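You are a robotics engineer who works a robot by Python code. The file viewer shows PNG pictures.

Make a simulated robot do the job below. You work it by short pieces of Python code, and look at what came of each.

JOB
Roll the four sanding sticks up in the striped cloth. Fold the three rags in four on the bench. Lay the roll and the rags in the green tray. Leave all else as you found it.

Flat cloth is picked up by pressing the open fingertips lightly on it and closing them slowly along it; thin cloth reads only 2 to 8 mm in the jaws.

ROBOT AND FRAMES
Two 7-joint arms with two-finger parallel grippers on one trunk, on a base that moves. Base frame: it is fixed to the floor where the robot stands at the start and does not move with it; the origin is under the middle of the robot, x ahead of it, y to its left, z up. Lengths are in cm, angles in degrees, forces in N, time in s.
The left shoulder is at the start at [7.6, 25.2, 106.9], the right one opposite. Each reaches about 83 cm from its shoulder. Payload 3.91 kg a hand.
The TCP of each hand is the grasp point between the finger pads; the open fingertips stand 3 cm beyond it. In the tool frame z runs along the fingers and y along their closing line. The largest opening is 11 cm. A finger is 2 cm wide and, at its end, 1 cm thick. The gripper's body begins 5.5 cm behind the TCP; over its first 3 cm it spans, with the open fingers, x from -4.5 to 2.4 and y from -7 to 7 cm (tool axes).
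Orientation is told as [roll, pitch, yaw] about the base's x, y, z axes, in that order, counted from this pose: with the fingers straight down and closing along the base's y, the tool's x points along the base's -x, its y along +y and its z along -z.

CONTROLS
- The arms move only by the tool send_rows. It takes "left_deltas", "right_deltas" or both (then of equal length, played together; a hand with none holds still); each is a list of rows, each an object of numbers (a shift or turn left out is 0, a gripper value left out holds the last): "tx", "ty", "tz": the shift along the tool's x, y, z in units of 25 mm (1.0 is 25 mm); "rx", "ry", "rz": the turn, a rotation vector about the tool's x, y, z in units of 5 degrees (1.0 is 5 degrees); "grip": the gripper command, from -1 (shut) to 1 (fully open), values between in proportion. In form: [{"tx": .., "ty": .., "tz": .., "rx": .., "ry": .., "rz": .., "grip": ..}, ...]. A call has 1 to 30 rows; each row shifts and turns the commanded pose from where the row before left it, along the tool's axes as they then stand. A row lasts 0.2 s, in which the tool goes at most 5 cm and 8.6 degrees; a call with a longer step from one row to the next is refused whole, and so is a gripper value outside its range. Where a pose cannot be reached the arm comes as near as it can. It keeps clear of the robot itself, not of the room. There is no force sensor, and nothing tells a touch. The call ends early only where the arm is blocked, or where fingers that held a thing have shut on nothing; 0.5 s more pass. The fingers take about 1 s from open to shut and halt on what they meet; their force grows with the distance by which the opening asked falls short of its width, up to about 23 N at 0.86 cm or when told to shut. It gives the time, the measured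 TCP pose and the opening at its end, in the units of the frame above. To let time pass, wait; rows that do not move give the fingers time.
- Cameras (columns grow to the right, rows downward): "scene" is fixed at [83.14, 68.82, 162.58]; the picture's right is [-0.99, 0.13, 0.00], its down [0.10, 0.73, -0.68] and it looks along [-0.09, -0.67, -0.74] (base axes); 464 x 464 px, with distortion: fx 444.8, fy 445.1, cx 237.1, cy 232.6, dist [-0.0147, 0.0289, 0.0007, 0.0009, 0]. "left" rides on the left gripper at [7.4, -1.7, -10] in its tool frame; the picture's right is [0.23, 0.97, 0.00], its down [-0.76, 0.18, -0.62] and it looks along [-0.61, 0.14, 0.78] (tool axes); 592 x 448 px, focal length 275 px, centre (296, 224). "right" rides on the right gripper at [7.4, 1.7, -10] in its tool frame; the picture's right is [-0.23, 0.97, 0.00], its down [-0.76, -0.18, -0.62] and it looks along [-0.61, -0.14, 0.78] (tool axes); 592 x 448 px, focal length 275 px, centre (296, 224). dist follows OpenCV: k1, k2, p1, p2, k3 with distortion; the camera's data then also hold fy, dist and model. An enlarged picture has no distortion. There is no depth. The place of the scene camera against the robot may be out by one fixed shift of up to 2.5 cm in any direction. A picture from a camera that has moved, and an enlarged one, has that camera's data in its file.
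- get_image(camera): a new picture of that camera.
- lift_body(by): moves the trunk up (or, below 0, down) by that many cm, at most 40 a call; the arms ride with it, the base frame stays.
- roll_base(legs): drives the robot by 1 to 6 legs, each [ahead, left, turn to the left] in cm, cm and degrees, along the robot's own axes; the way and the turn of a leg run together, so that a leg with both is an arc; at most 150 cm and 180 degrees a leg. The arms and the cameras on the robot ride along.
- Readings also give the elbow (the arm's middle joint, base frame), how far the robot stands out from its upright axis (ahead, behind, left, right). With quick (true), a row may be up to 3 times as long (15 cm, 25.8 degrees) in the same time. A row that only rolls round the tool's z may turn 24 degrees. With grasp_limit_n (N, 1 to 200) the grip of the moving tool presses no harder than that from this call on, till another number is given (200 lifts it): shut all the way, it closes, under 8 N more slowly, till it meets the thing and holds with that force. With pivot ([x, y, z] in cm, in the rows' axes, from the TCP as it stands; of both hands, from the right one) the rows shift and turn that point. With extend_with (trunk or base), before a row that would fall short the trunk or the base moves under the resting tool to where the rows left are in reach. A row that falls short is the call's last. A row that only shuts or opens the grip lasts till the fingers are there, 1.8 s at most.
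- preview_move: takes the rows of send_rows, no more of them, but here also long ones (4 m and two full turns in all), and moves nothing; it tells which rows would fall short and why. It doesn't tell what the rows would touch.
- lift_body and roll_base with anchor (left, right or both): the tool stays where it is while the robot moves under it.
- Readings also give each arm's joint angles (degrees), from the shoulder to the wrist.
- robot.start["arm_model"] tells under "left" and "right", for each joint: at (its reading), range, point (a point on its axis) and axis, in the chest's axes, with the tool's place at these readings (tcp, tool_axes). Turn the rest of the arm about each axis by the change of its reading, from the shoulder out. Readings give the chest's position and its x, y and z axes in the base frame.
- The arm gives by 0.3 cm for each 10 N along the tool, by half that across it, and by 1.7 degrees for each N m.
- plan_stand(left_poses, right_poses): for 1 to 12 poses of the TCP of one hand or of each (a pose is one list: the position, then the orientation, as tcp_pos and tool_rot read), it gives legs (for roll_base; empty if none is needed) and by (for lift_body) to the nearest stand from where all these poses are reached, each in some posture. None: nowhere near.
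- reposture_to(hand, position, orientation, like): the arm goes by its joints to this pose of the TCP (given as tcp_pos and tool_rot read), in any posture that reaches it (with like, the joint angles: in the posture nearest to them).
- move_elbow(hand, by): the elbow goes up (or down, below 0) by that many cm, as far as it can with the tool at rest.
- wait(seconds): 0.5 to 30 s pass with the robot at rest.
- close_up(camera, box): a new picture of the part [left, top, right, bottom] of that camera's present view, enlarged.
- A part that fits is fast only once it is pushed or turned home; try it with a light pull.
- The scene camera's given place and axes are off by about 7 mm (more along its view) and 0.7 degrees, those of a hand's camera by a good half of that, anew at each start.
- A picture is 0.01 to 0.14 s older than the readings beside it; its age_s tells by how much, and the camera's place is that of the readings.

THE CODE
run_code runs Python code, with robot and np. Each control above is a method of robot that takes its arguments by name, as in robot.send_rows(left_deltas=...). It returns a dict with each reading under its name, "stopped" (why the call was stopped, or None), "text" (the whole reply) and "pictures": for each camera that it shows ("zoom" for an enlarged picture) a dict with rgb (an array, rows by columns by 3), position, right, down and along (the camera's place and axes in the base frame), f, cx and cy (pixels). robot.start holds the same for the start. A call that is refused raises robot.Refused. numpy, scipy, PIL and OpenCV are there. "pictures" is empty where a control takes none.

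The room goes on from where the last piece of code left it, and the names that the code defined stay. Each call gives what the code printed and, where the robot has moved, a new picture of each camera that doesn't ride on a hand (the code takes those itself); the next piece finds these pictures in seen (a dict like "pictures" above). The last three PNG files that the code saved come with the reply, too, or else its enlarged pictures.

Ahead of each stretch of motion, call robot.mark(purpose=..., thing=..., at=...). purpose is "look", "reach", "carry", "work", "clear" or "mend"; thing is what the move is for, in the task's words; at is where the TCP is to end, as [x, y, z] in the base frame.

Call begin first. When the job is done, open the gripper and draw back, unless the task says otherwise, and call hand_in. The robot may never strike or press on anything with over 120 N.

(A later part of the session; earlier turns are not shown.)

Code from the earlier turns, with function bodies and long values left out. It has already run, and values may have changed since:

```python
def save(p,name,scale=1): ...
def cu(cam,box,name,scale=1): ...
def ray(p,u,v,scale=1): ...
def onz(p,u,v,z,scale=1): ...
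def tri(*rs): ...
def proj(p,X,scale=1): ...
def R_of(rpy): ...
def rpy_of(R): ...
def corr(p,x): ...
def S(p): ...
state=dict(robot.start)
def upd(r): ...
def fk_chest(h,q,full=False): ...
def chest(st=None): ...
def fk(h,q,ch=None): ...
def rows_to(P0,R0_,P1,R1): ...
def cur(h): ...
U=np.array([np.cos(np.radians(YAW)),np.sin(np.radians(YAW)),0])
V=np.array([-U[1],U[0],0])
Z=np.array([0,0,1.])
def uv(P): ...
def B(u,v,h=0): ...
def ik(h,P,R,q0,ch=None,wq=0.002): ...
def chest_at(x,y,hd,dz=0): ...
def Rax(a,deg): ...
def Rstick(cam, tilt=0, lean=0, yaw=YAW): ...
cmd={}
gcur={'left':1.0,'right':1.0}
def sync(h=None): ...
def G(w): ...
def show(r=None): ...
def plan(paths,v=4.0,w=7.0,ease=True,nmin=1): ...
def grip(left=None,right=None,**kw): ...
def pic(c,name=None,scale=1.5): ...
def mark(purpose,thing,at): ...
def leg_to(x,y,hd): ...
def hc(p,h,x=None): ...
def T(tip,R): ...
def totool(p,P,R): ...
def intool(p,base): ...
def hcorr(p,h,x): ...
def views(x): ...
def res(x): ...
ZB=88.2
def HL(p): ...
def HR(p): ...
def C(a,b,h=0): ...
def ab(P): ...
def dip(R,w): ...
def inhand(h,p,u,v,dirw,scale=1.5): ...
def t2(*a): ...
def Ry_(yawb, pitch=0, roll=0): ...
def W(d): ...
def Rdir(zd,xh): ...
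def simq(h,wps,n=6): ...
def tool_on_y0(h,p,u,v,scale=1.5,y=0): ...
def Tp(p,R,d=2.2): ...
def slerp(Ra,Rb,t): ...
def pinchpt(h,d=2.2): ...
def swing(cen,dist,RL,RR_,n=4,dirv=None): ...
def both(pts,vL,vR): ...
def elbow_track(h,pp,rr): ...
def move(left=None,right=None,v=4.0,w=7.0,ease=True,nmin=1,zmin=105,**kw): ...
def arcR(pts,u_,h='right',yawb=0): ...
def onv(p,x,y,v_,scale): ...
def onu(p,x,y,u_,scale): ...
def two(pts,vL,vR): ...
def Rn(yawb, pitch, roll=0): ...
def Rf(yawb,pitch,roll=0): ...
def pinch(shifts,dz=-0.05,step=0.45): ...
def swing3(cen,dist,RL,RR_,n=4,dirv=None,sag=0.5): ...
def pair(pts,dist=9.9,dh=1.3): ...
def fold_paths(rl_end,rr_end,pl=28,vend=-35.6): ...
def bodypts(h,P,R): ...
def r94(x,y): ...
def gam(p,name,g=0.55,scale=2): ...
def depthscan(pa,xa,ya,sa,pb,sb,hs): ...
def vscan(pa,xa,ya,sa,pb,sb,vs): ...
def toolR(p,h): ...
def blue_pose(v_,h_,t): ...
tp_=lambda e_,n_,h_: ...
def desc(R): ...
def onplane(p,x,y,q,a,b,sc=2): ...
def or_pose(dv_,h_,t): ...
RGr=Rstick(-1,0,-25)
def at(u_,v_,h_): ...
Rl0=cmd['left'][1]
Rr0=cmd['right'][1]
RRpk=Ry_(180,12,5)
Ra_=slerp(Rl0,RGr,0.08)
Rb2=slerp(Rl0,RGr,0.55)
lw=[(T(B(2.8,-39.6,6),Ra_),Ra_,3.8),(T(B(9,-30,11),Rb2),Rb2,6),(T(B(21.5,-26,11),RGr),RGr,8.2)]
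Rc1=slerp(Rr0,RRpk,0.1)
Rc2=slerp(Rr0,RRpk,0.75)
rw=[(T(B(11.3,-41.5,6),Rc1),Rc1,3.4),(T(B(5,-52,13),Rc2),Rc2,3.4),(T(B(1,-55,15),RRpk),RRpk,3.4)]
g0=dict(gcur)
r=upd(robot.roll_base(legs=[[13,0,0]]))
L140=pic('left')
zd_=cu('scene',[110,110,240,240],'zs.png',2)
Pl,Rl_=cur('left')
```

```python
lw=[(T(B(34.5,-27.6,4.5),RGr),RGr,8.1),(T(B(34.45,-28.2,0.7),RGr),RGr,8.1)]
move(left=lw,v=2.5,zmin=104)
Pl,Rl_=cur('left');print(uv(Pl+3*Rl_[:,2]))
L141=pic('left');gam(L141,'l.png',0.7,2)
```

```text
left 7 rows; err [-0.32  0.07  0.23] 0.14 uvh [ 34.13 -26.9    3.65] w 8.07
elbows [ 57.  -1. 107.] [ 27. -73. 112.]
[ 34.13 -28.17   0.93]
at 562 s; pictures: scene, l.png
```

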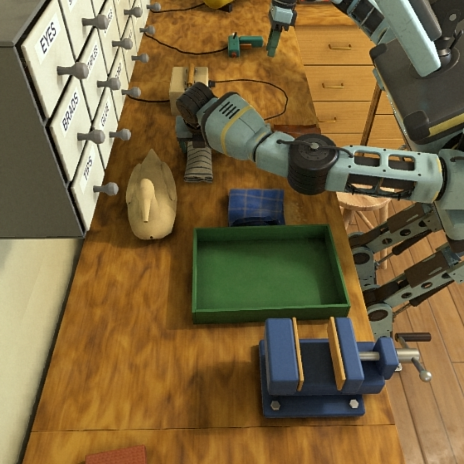

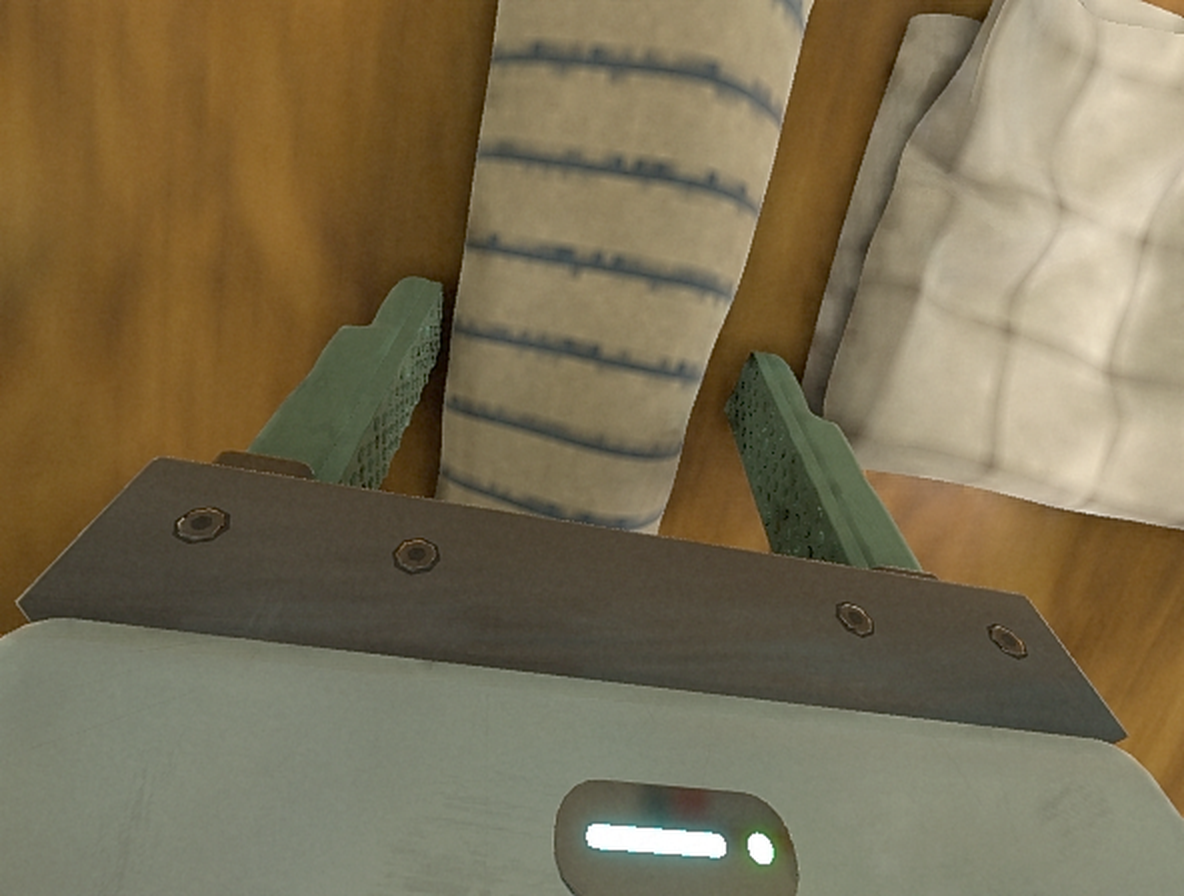

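```python
move(left=[(T(B(34.7,-28.2,0.72),RGr),RGr,4.0)],nmin=8,ease=False,zmin=104,grasp_limit_n=12)
r=upd(robot.send_rows(left_deltas=[{'grip':-1.0},{'grip':-1.0}],grasp_limit_n=12));gcur['left']=-1.0
print(state['left_gripper_width'],r['stopped'],cur('left')[0]-cmd['left'][0])
L142=pic('left');gam(L142,'l.png',0.7,2)
zd_=cu('scene',[160,120,240,200],'zs.png',2)
```

```text
STOPPED stopped in row 8 (left hand): the held thing left the tool; the commanded pose is now the measured one
left uvh [ 34.38 -26.95   3.66] xyz [78.05, -30.72, 91.86] rot [0.0, 25.1, 83.4] w 3.85 q [119, -7, -78, 38, -82, 78, -47] elb [ 57.  -1. 107.]
right uvh [ 13.65 -55.18  18.05] xyz [54.22, -56.38, 106.25] rot [-5.1, 12.0, 173.3] w 3.37 q [143, 75, -82, 117, -76, 101, 44] elb [ 27. -73. 112.]
t 565.0 base [15.33, -15.18, -6.3] chest [20.9, -15.69, 108.48] stopped stopped in row 8 (left hand): the held thing left the tool; the commanded pose is now the measured one
Traceback (most recent call last):
  File "code266", line 1, in <module>
    move(left=[(T(B(34.7,-28.2,0.72),RGr),RGr,4.0)],nmin=8,ease=False,zmin=104,grasp_limit_n=12)
    ~~~~^^^^^^^^^^^^^^^^^^^^^^^^^^^^^^^^^^^^^^^^^^^^^^^^^^^^^^^^^^^^^^^^^^^^^^^^^^^^^^^^^^^^^^^^
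  File "code102", line 18, in move
    r=_move(left,right,v,w,ease,nmin,**kw)
  File "code10", line 59, in move
    print('STOPPED',r['stopped']);sync();show();raise RuntimeError('stopped')
                                                ^^^^^^^^^^^^^^^^^^^^^^^^^^^^^
RuntimeError: stopped
at 565 s; pictures: scene
```

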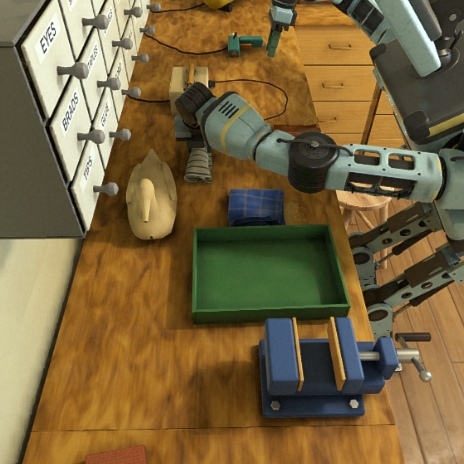

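```python
L142=pic('left');gam(L142,'l0.png',0.7,1.5)
r=upd(robot.send_rows(left_deltas=[{'grip':-1.0},{'grip':-1.0}],grasp_limit_n=12));gcur['left']=-1.0
print(state['left_gripper_width'],r['stopped'],cur('left')[0]-cmd['left'][0])
L143=pic('left');gam(L143,'l.png',0.7,1.5)
zd_=cu('scene',[160,120,240,200],'zs.png',2)
```

```text
3.03 None [-0.01 -0.01  0.03]
at 567 s; pictures: scene, l0.png, l.png, zs.png
```

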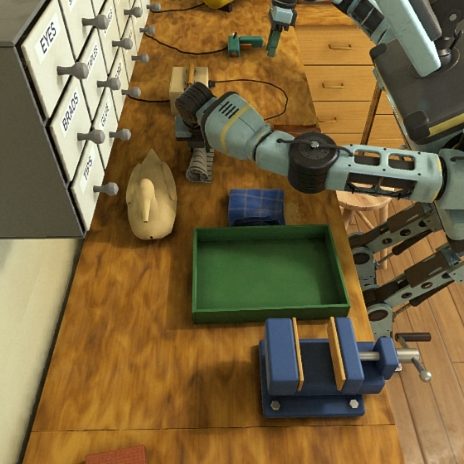

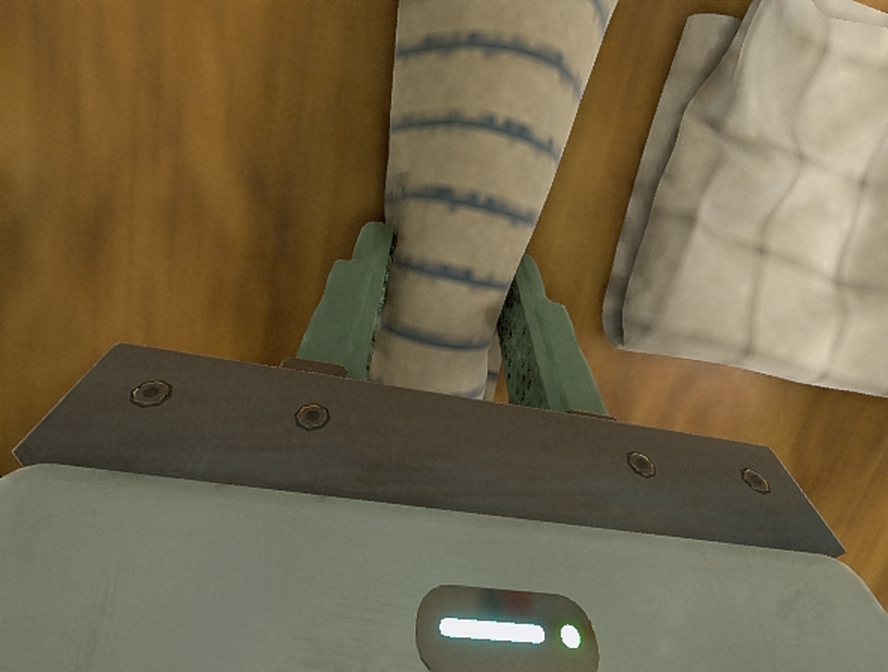

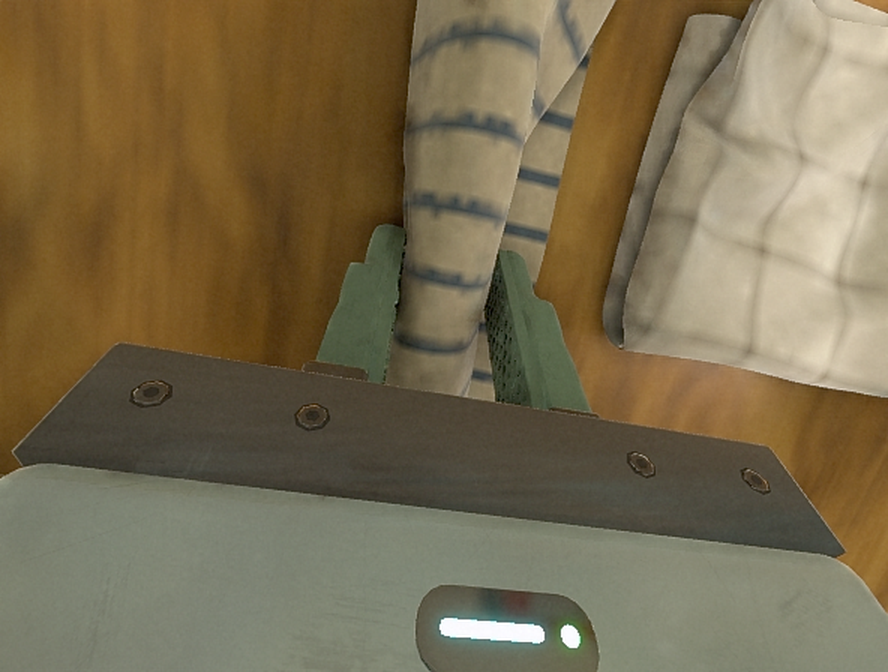

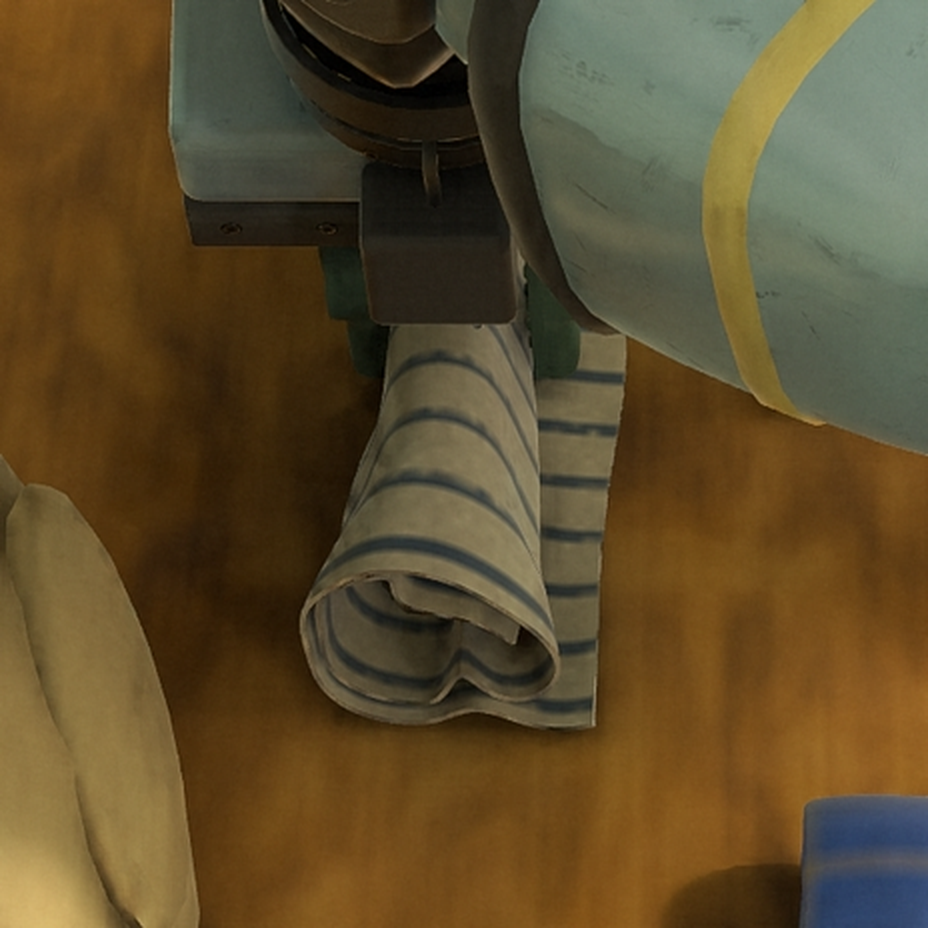

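```python
Rg_=cmd['left'][1]
RPl=Rax(U,4)@Rax(Z,91.4)@Rg_
RPl2=Rax(U,9)@Rax(Z,91.4)@Rg_
R_a=Rax(Z,3)@Rg_;R_b=Rax(Z,30)@Rg_;R_c=Rax(Z,68)@Rg_
lw=[(T(B(34.0,-27.8,6),R_a),R_a),(T(B(28.5,-20,12),R_b),R_b),(T(B(22,-5,12.5),R_c),R_c),(T(B(19.8,10,10.8),RPl),RPl)]
lw2=[(T(B(19.8,14.5,6.8),RPl2),RPl2),(T(B(19.8,21.3,1.2),RPl2),RPl2)]
if move(left=lw+lw2,dry=True):
    mark('carry','roll',lw2[-1][0])
    move(left=lw,v=3.2,w=6,zmin=104)
    L144=pic('left');gam(L144,'l.png',0.7,2)
    zd_=cu('scene',[180,180,360,340],'zs.png',2)
    print(state['left_gripper_width'])
```

```text
left elbow min z 107.9 end [ 39.  40. 108.] q [ 124.   77.  -89.  125. -113.   82.   48.]
PREVIEW 20 rows: every row is in reach
left 19 rows; err [-0.06  0.09 -0.02] 0.24 uvh [18.46  9.87 13.49] w 3.0
elbows [ 46.  35. 112.] [ 27. -73. 112.]
3.0
at 572 s; pictures: scene, l.png, zs.png
```

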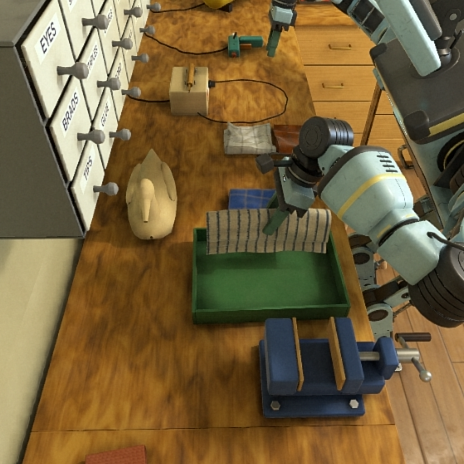

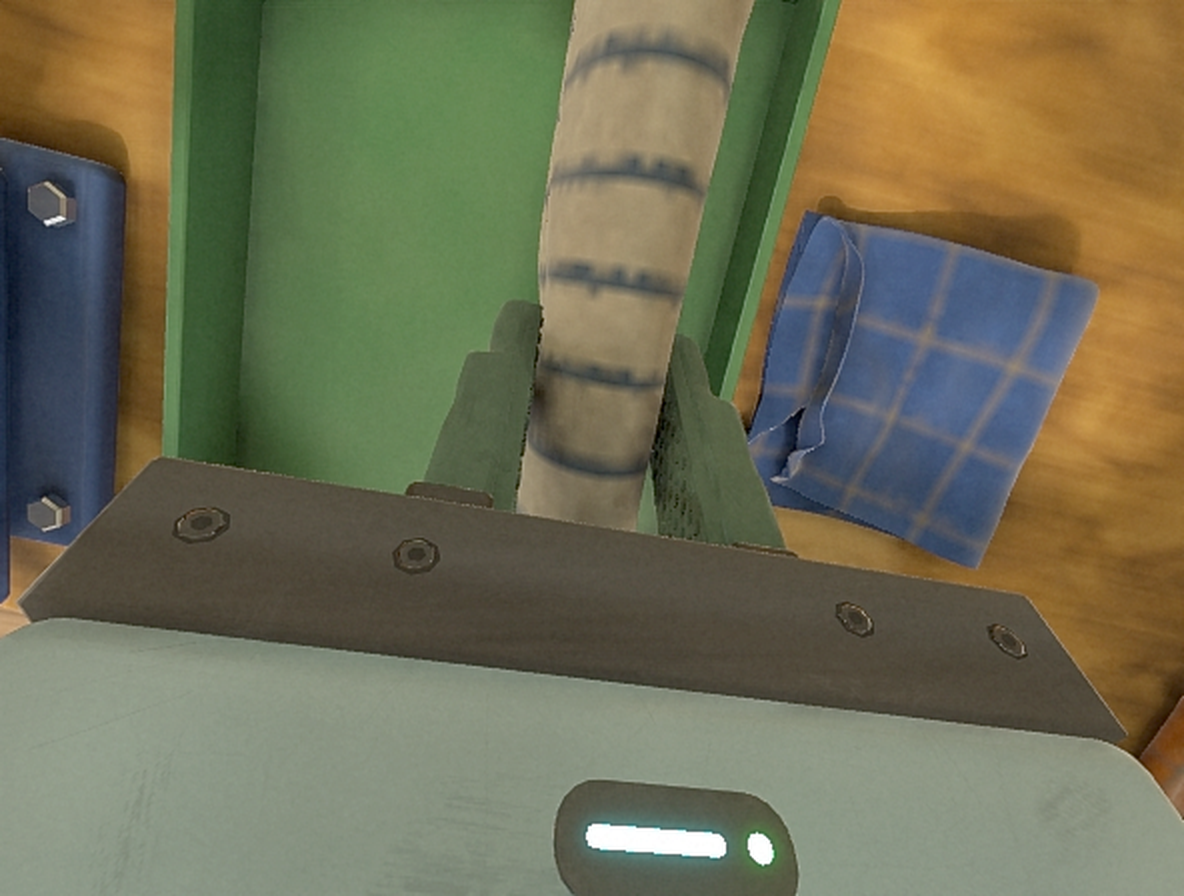

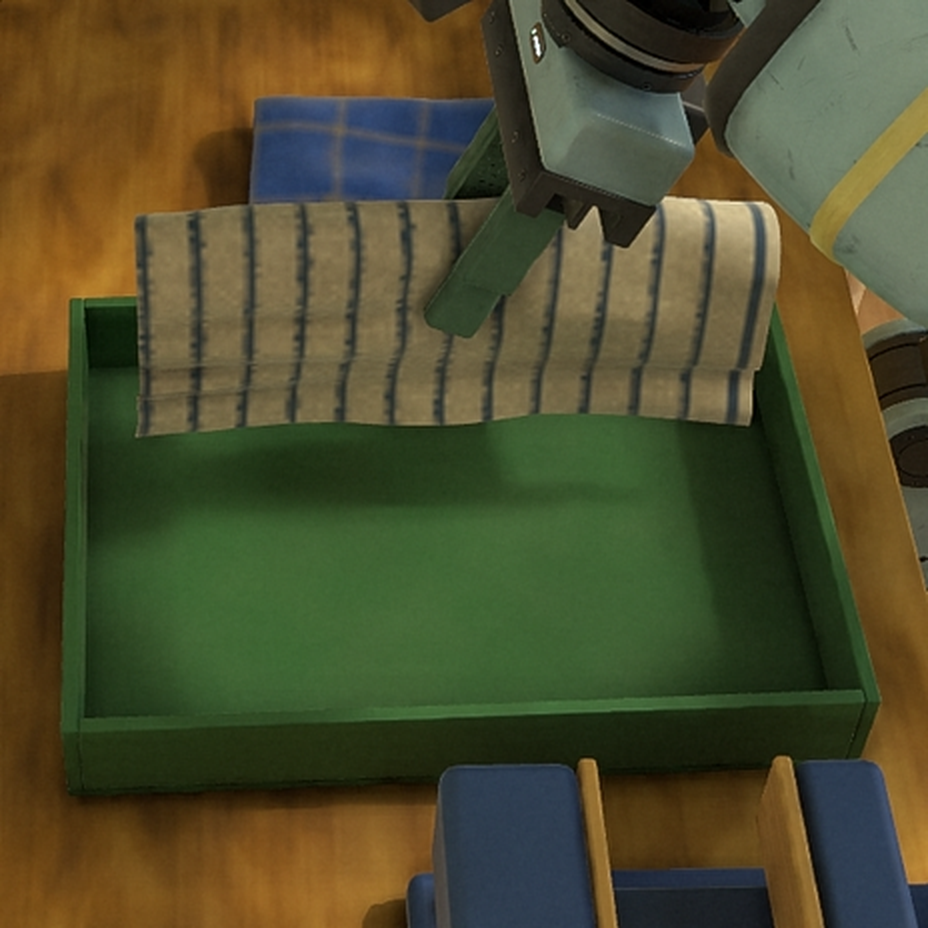

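```python
print('wall inner top',[uv(onz(HL(L144),*xy,ZB+4.3,2)).round(2).tolist() for xy in [(190,10),(184,240),(178,450)]])
print('wall floor',[[uv(onz(HL(L144),*xy,ZB+hh,2)).round(2).tolist() for xy in [(262,10),(238,440)]] for hh in (0.3,0.6)])
print('other wall',[uv(onz(HL(L144),*xy,ZB+4.3,2)).round(2).tolist() for xy in [(824,10),(724,385)]])
for vv in (9,10,11): print(vv,[onv(S(zd_),*xy,vv,2).round(1).tolist() for xy in [(135,437),(460,425),(751,425),(136,217),(778,215)]])
print(bodypts('left',T(B(19.8,21.3,1.2),RPl2),RPl2)[:12].round(1))
```

```text
wall inner top [[27.03, 25.19, 4.3], [19.81, 24.92, 4.3], [12.0, 24.65, 4.3]]
wall floor [[[28.95, 25.23, 0.3], [11.49, 24.66, 0.3]], [[28.85, 25.06, 0.6], [11.6, 24.5, 0.6]]]
other wall [[32.1, 4.85, 4.3], [19.19, 4.6, 4.3]]
9 [[32.0, 9.0, 0.8], [18.3, 9.0, 1.3], [6.0, 9.0, 1.0], [31.4, 9.0, 13.8], [6.9, 9.0, 13.6]]
10 [[31.9, 10.0, 2.0], [18.5, 10.0, 2.5], [6.3, 10.0, 2.2], [31.4, 10.0, 14.8], [7.3, 10.0, 14.6]]
11 [[31.9, 11.0, 3.2], [18.6, 11.0, 3.7], [6.7, 11.0, 3.4], [31.3, 11.0, 15.8], [7.6, 11.0, 15.6]]
[[12.  27.1  8. ]
 [10.7 26.7 10.7]
 [ 9.8 26.4 12.4]
 [12.3 13.3  5.8]
 [11.  12.8  8.5]
 [10.2 12.5 10.3]
 [18.2 26.8 10.9]
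 [16.9 26.4 13.6]
 [16.1 26.1 15.4]
 [18.5 13.   8.7]
 [17.3 12.5 11.4]
 [16.4 12.2 13.2]]
at 572 s; pictures: none, as the robot has not moved
```

```python
RPl3=Rax(U,15)@Rax(Z,91.4)@Rg_
Rs_=lambda t: slerp(RPl,RPl3,t)
lw=[(T(B(19.8,12.8,8.3),Rs_(0.15)),Rs_(0.15)),(T(B(19.8,16.6,5.1),Rs_(0.45)),Rs_(0.45)),(T(B(19.75,20.0,2.7),Rs_(0.85)),Rs_(0.85)),(T(B(19.7,21.6,1.7),RPl3),RPl3)]
print(bodypts('left',*lw[-1])[:12].round(1)[[0,3]])
if move(left=lw,dry=True):
    move(left=lw,v=1.8,w=5,zmin=104)
    L145=pic('left');gam(L145,'l.png',0.7,2)
    zd_=cu('scene',[180,200,360,340],'zs.png',2)
    print(state['left_gripper_width'])
```

```text
[[11.9 26.7  9.1]
 [12.2 13.2  5.4]]
left elbow min z 108.3 end [ 40.  39. 108.] q [ 126.   75.  -92.  126. -117.   86.   49.]
PREVIEW 6 rows: every row is in reach
left 11 rows; err [0.02 0.06 0.02] 0.16 uvh [18.44 20.93  4.34] w 3.0
elbows [ 40.  39. 108.] [ 27. -73. 112.]
3.0
at 580 s; pictures: scene, l.png, zs.png
```

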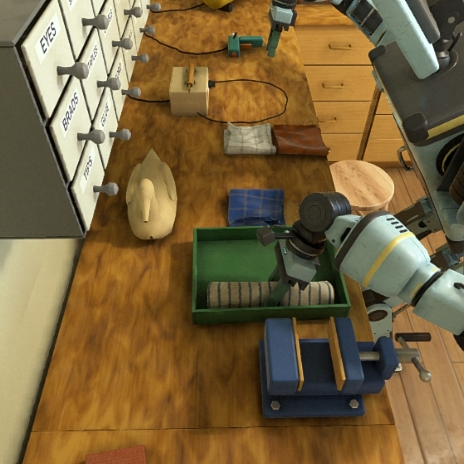

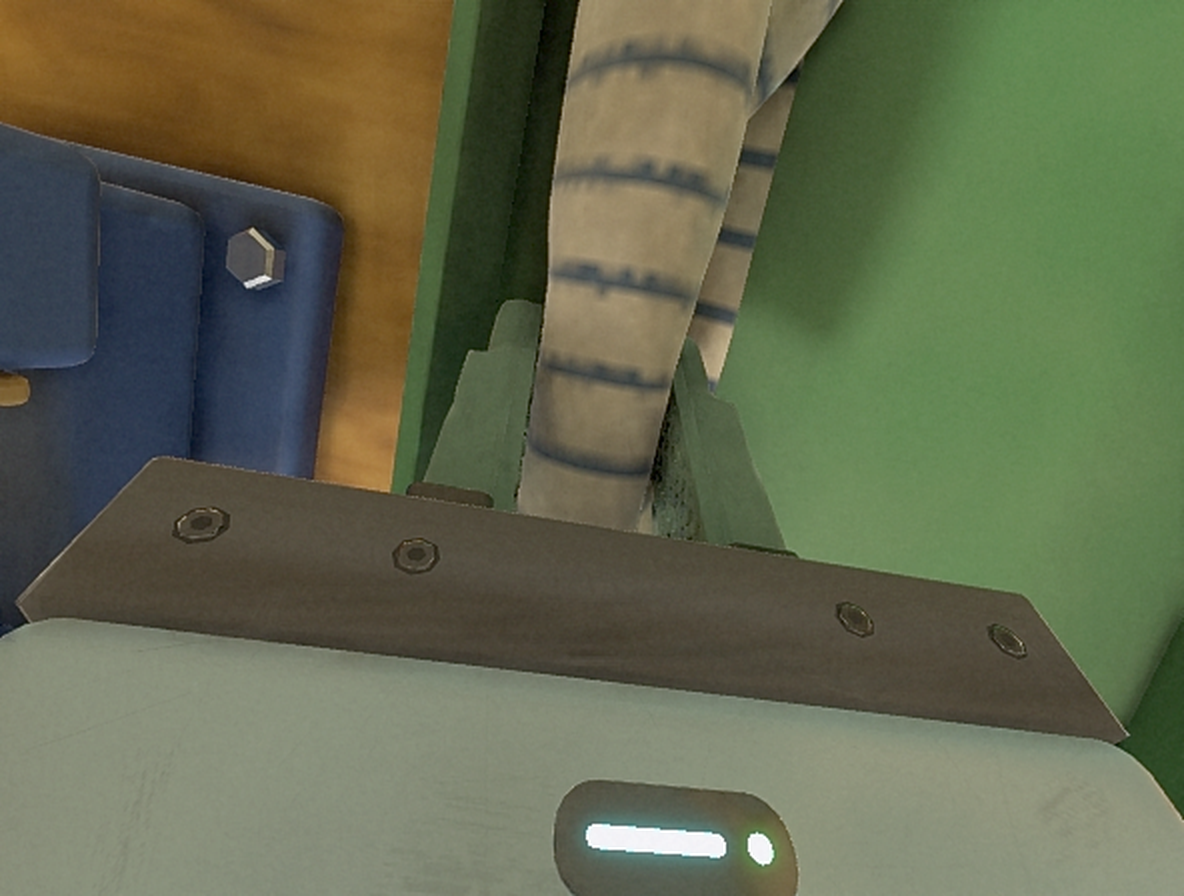

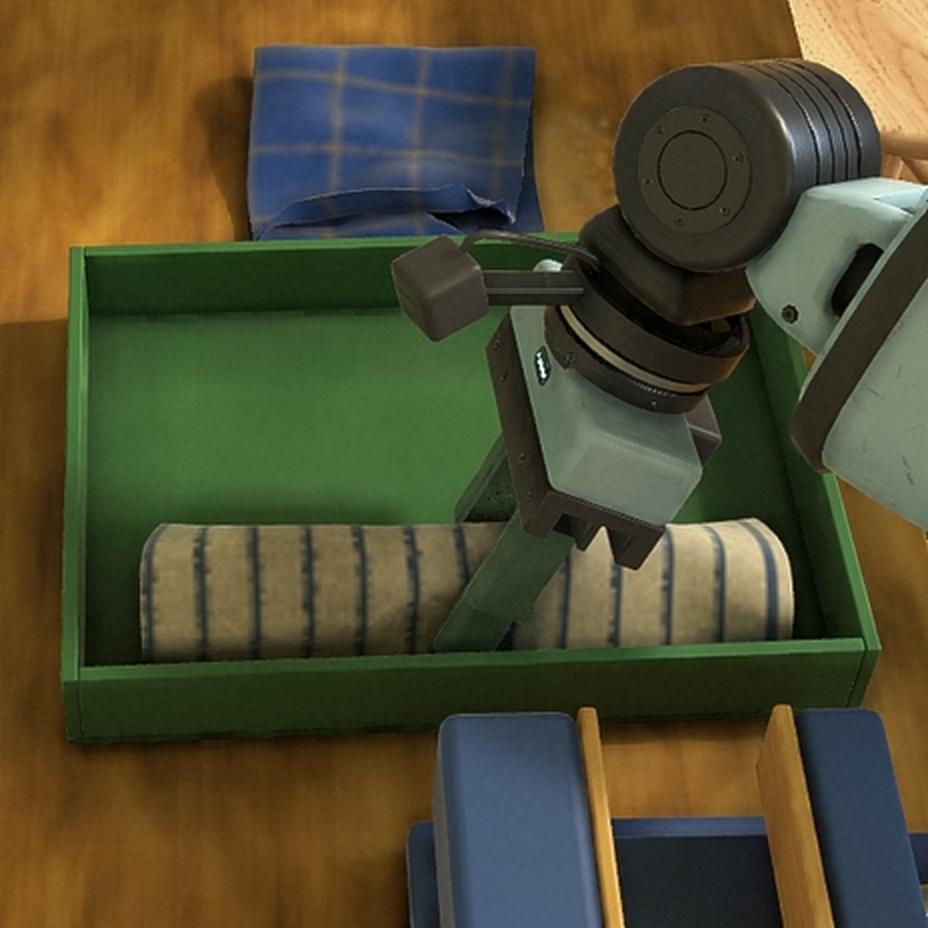

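```python
mark('clear','roll',T(B(19.7,19.5,9),RPl3))
gcur['left']=G(3.0)
try:
    move(left=[(T(B(19.7,20.3,2.05),RPl3),RPl3,6.2)],nmin=7,ease=False,zmin=104)
except RuntimeError as e: print(e)
L146=pic('left');gam(L146,'l.png',0.7,2)
print(state['left_gripper_width'])
```

```text
left 7 rows; err [ 0.02 -0.01  0.07] 0.07 uvh [18.44 19.56  4.74] w 6.1
elbows [ 41.  39. 108.] [ 27. -73. 112.]
6.1
at 582 s; pictures: scene, l.png
```

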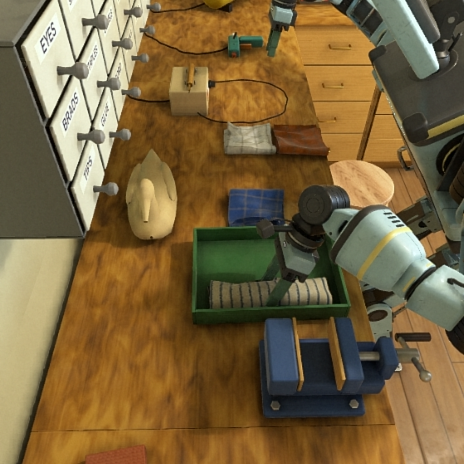

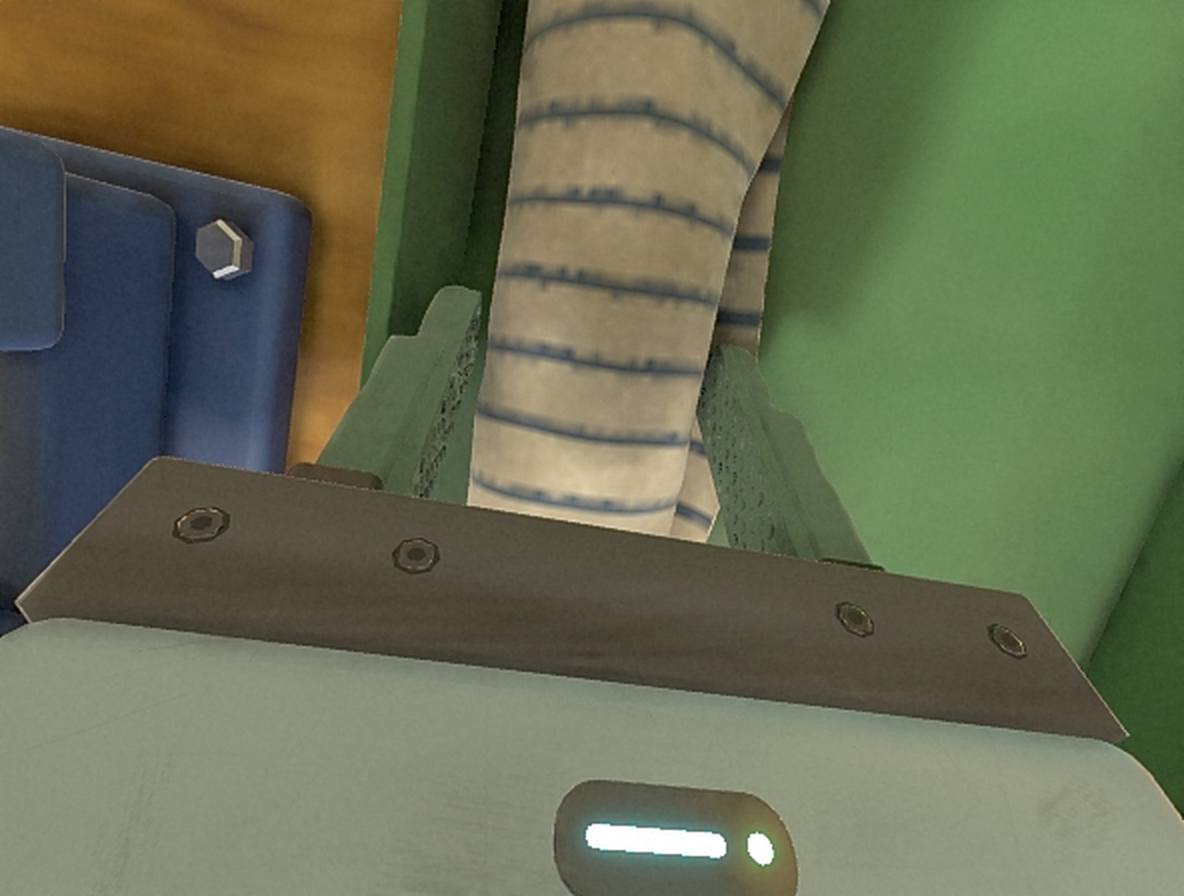

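```python
RBl=Ry_(180,6,5)
R_a=slerp(RPl3,RBl,0.1);R_b=slerp(RPl3,RBl,0.6)
lw=[(T(B(19.3,20.0,7.2),R_a),R_a,6.2),(T(B(19.5,8,10),R_b),R_b,5),(T(B(20,-9.5,6),RBl),RBl,3.8)]
if move(left=lw,dry=True):
    mark('reach','blue rag',T(B(20,-10.6,0.3),RBl))
    move(left=lw,v=3.5,w=6,zmin=104,grasp_limit_n=200)
    L147=pic('left');gam(L147,'l.png',0.6,2)
    zd_=cu('scene',[180,180,360,340],'zs.png',2)
```

```text
left elbow min z 109.1 end [ 58.  17. 112.] q [130.  24. -84. 102. -88. 101.  77.]
PREVIEW 11 rows: every row is in reach
left 13 rows; err [-0.03 -0.05  0.01] 0.33 uvh [19.67 -9.81  8.98] w 3.85
elbows [ 58.  17. 112.] [ 27. -73. 112.]
at 585 s; pictures: scene, l.png, zs.png
```

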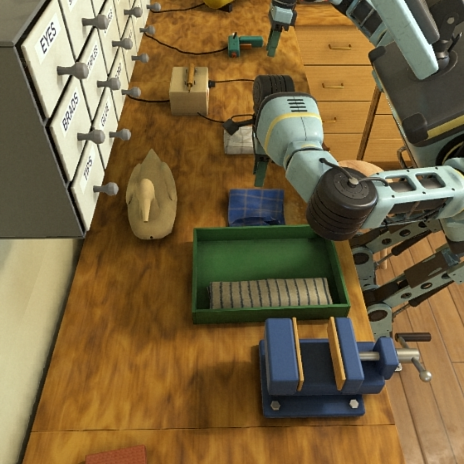

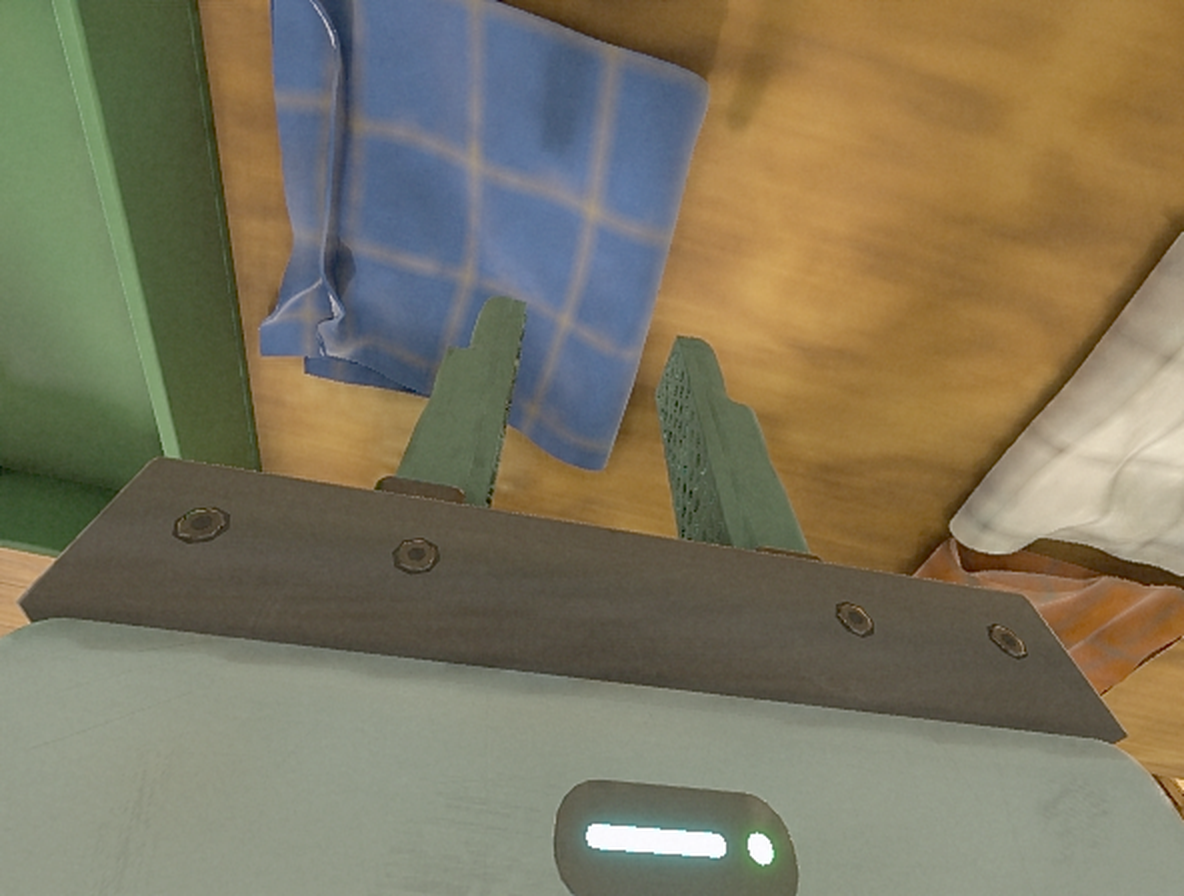

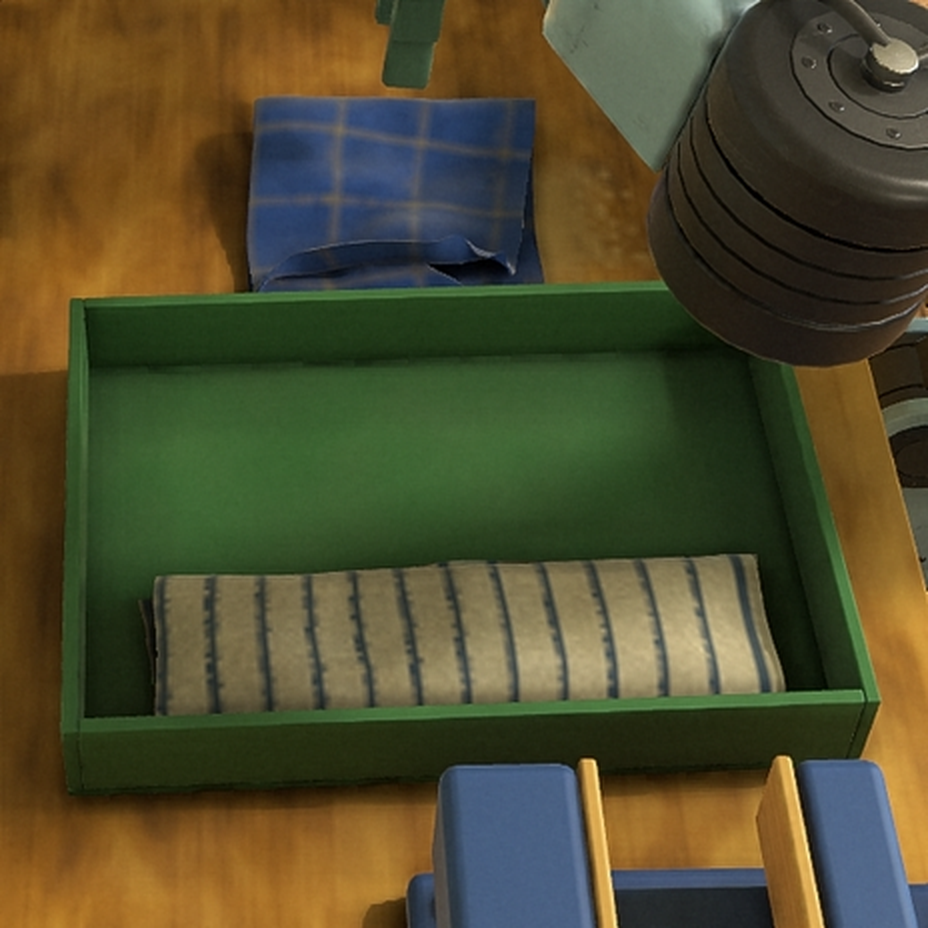

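```python
for hh in (0.8,1.3): print(hh,[uv(onz(HL(L147),*xy,ZB+hh,2)).round(2).tolist() for xy in [(708,85),(672,240),(640,358),(606,466)]])
print('free end',[uv(onz(HL(L147),*xy,ZB+0.3,2)).round(2).tolist() for xy in [(274,10),(290,230),(261,354),(305,373),(420,393)]])
print(t2(ray(S(zd_),340,113,2),ray(HL(L147),592,210,2)),t2(ray(S(zd_),337,131,2),ray(HL(L147),592,210,2)),t2(ray(S(zd_),425,146,2),ray(HL(L147),565,322,2)))
for hh in (1.5,2.5): print('roll side',[uv(onz(S(zd_),*xy,ZB+hh,2)).round(2).tolist() for xy in [(158,577),(460,562),(755,555)]])
print(uv(onz(S(zd_),140,600,ZB+0.5,2)))
print('tail',[uv(onz(HL(L146),*xy,ZB+0.5,2)).round(2).tolist() for xy in [(788,120),(760,340),(712,530)]],'side',[uv(onz(HL(L146),*xy,ZB+1.8,2)).round(2).tolist() for xy in [(828,5),(745,200),(680,500)]])
```

```text
0.8 [[26.39, -10.95, 0.8], [22.13, -11.23, 0.8], [17.92, -11.35, 0.8], [12.99, -11.3, 0.8]]
1.3 [[26.36, -10.89, 1.3], [22.21, -11.17, 1.3], [18.11, -11.29, 1.3], [13.31, -11.24, 1.3]]
free end [[25.3, 1.59, 0.3], [19.21, 1.49, 0.3], [14.15, 2.9, 0.3], [13.76, 1.22, 0.3], [14.07, -3.35, 0.3]]
(array([22.72, -8.54,  2.97]), [0.01, 0.01]) (array([22.69, -8.51,  1.9 ]), [0.13, 0.13]) (array([18.63, -8.4 ,  0.95]), [0.02, 0.02])
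roll side [[30.89, 16.8, 1.5], [18.88, 16.29, 1.5], [7.04, 16.17, 1.5]]
roll side [[30.85, 17.52, 2.5], [19.0, 17.02, 2.5], [7.32, 16.9, 2.5]]
[31.64 17.18  0.5 ]
tail [[26.43, 17.02, 0.5], [20.9, 16.11, 0.5], [15.18, 15.88, 0.5]] side [[28.41, 16.95, 1.8], [24.03, 17.59, 1.8], [16.18, 17.13, 1.8]]
at 585 s; pictures: none, as the robot has not moved
```

```python
move(left=[(T(B(19.85,-9.85,2.6),RBl),RBl,3.6),(T(B(19.85,-9.9,0.32),RBl),RBl,3.6)],v=1.8,zmin=104)
zl=cu('left',[180,60,440,255],'zl0.png',2);gam(zl,'zl0.png',0.6,1.5)
print(uv(cur('left')[0]+3*cur('left')[1][:,2]))
pinch({'left':1.6*V},dz=-0.03)
L148=pic('left');gam(L148,'l.png',0.6,2)
zd_=cu('scene',[215,165,305,255],'zs.png',2)
```

```text
left 6 rows; err [ 0.02 -0.04  0.05] 0.31 uvh [ 19.56 -10.2    3.34] w 3.51
elbows [ 58.  17. 109.] [ 27. -73. 112.]
[19.88 -9.95  0.37]
left err [ 0.05 -0.05  0.13] w 0.63 None
at 588 s; pictures: scene, zl0.png, l.png, zs.png
```

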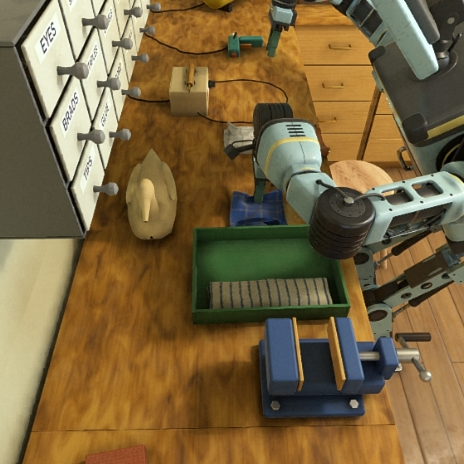

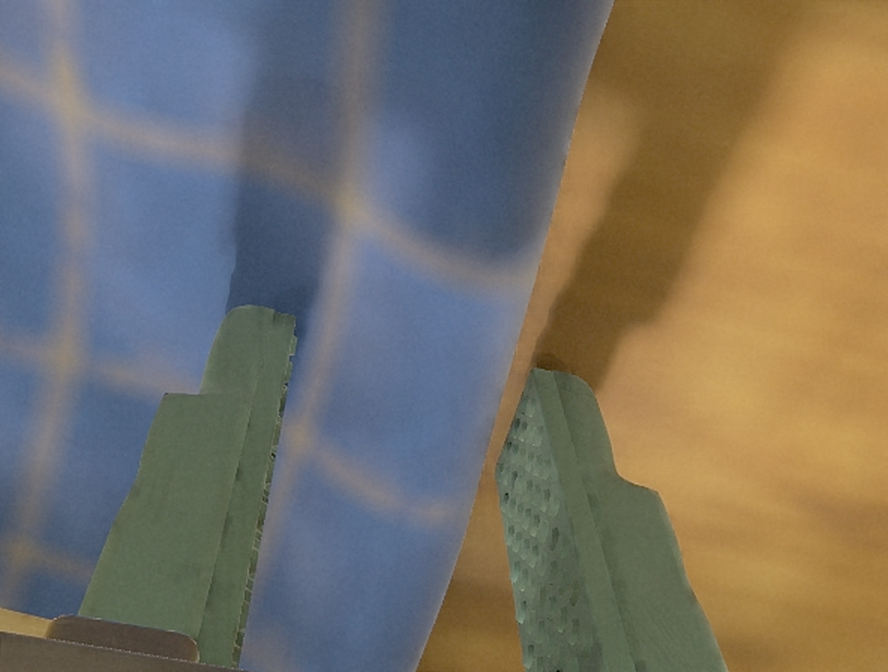

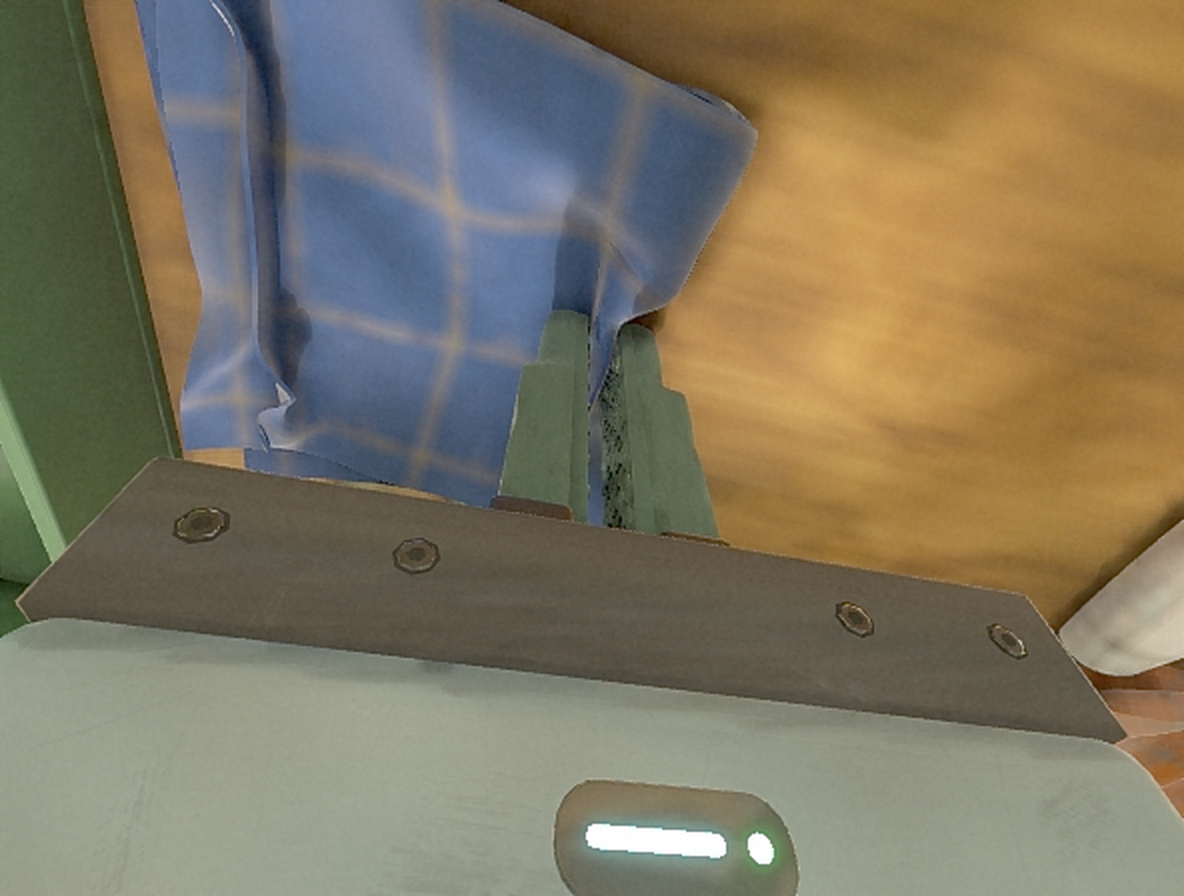

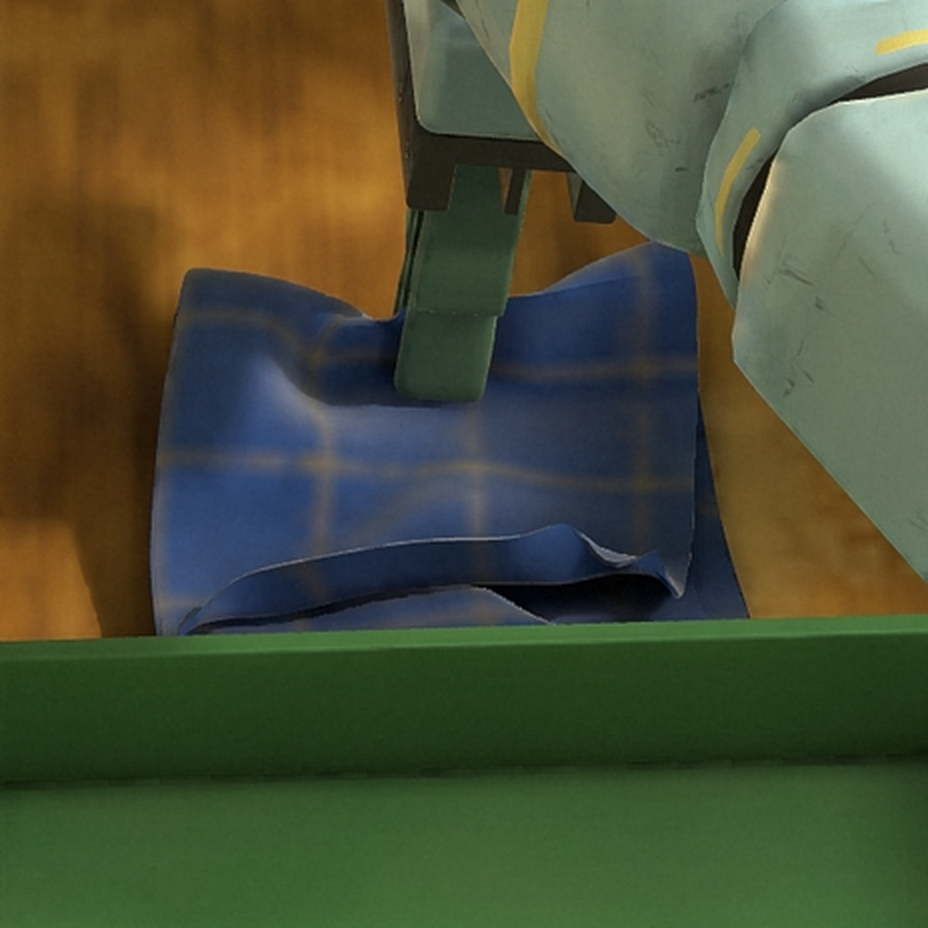

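```python
RBl2=Ry_(181.4,6,3)
lw=[(T(B(19.9,-7.6,4),RBl),RBl),(T(B(20.2,-5,10),RBl),RBl),(T(B(22,0,15.5),RBl2),RBl2),(T(B(26.4,11,16),RBl2),RBl2)]
if move(left=lw,dry=True):
    mark('carry','blue rag',T(B(26.5,7.8,1.5),RBl2))
    move(left=lw,v=2.2,zmin=104)
    L149=pic('left');gam(L149,'l.png',0.6,2)
    zd_=cu('scene',[175,180,305,310],'zs.png',2)
```

```text
left elbow min z 111.1 end [ 52.  28. 114.] q [138.  44. -80.  87. -86. 109.  45.]
PREVIEW 10 rows: every row is in reach
left 16 rows; err [0.07 0.01 0.  ] 0.13 uvh [26.16 10.86 18.98] w 0.33
elbows [ 52.  28. 116.] [ 27. -73. 112.]
at 593 s; pictures: scene, l.png, zs.png
```

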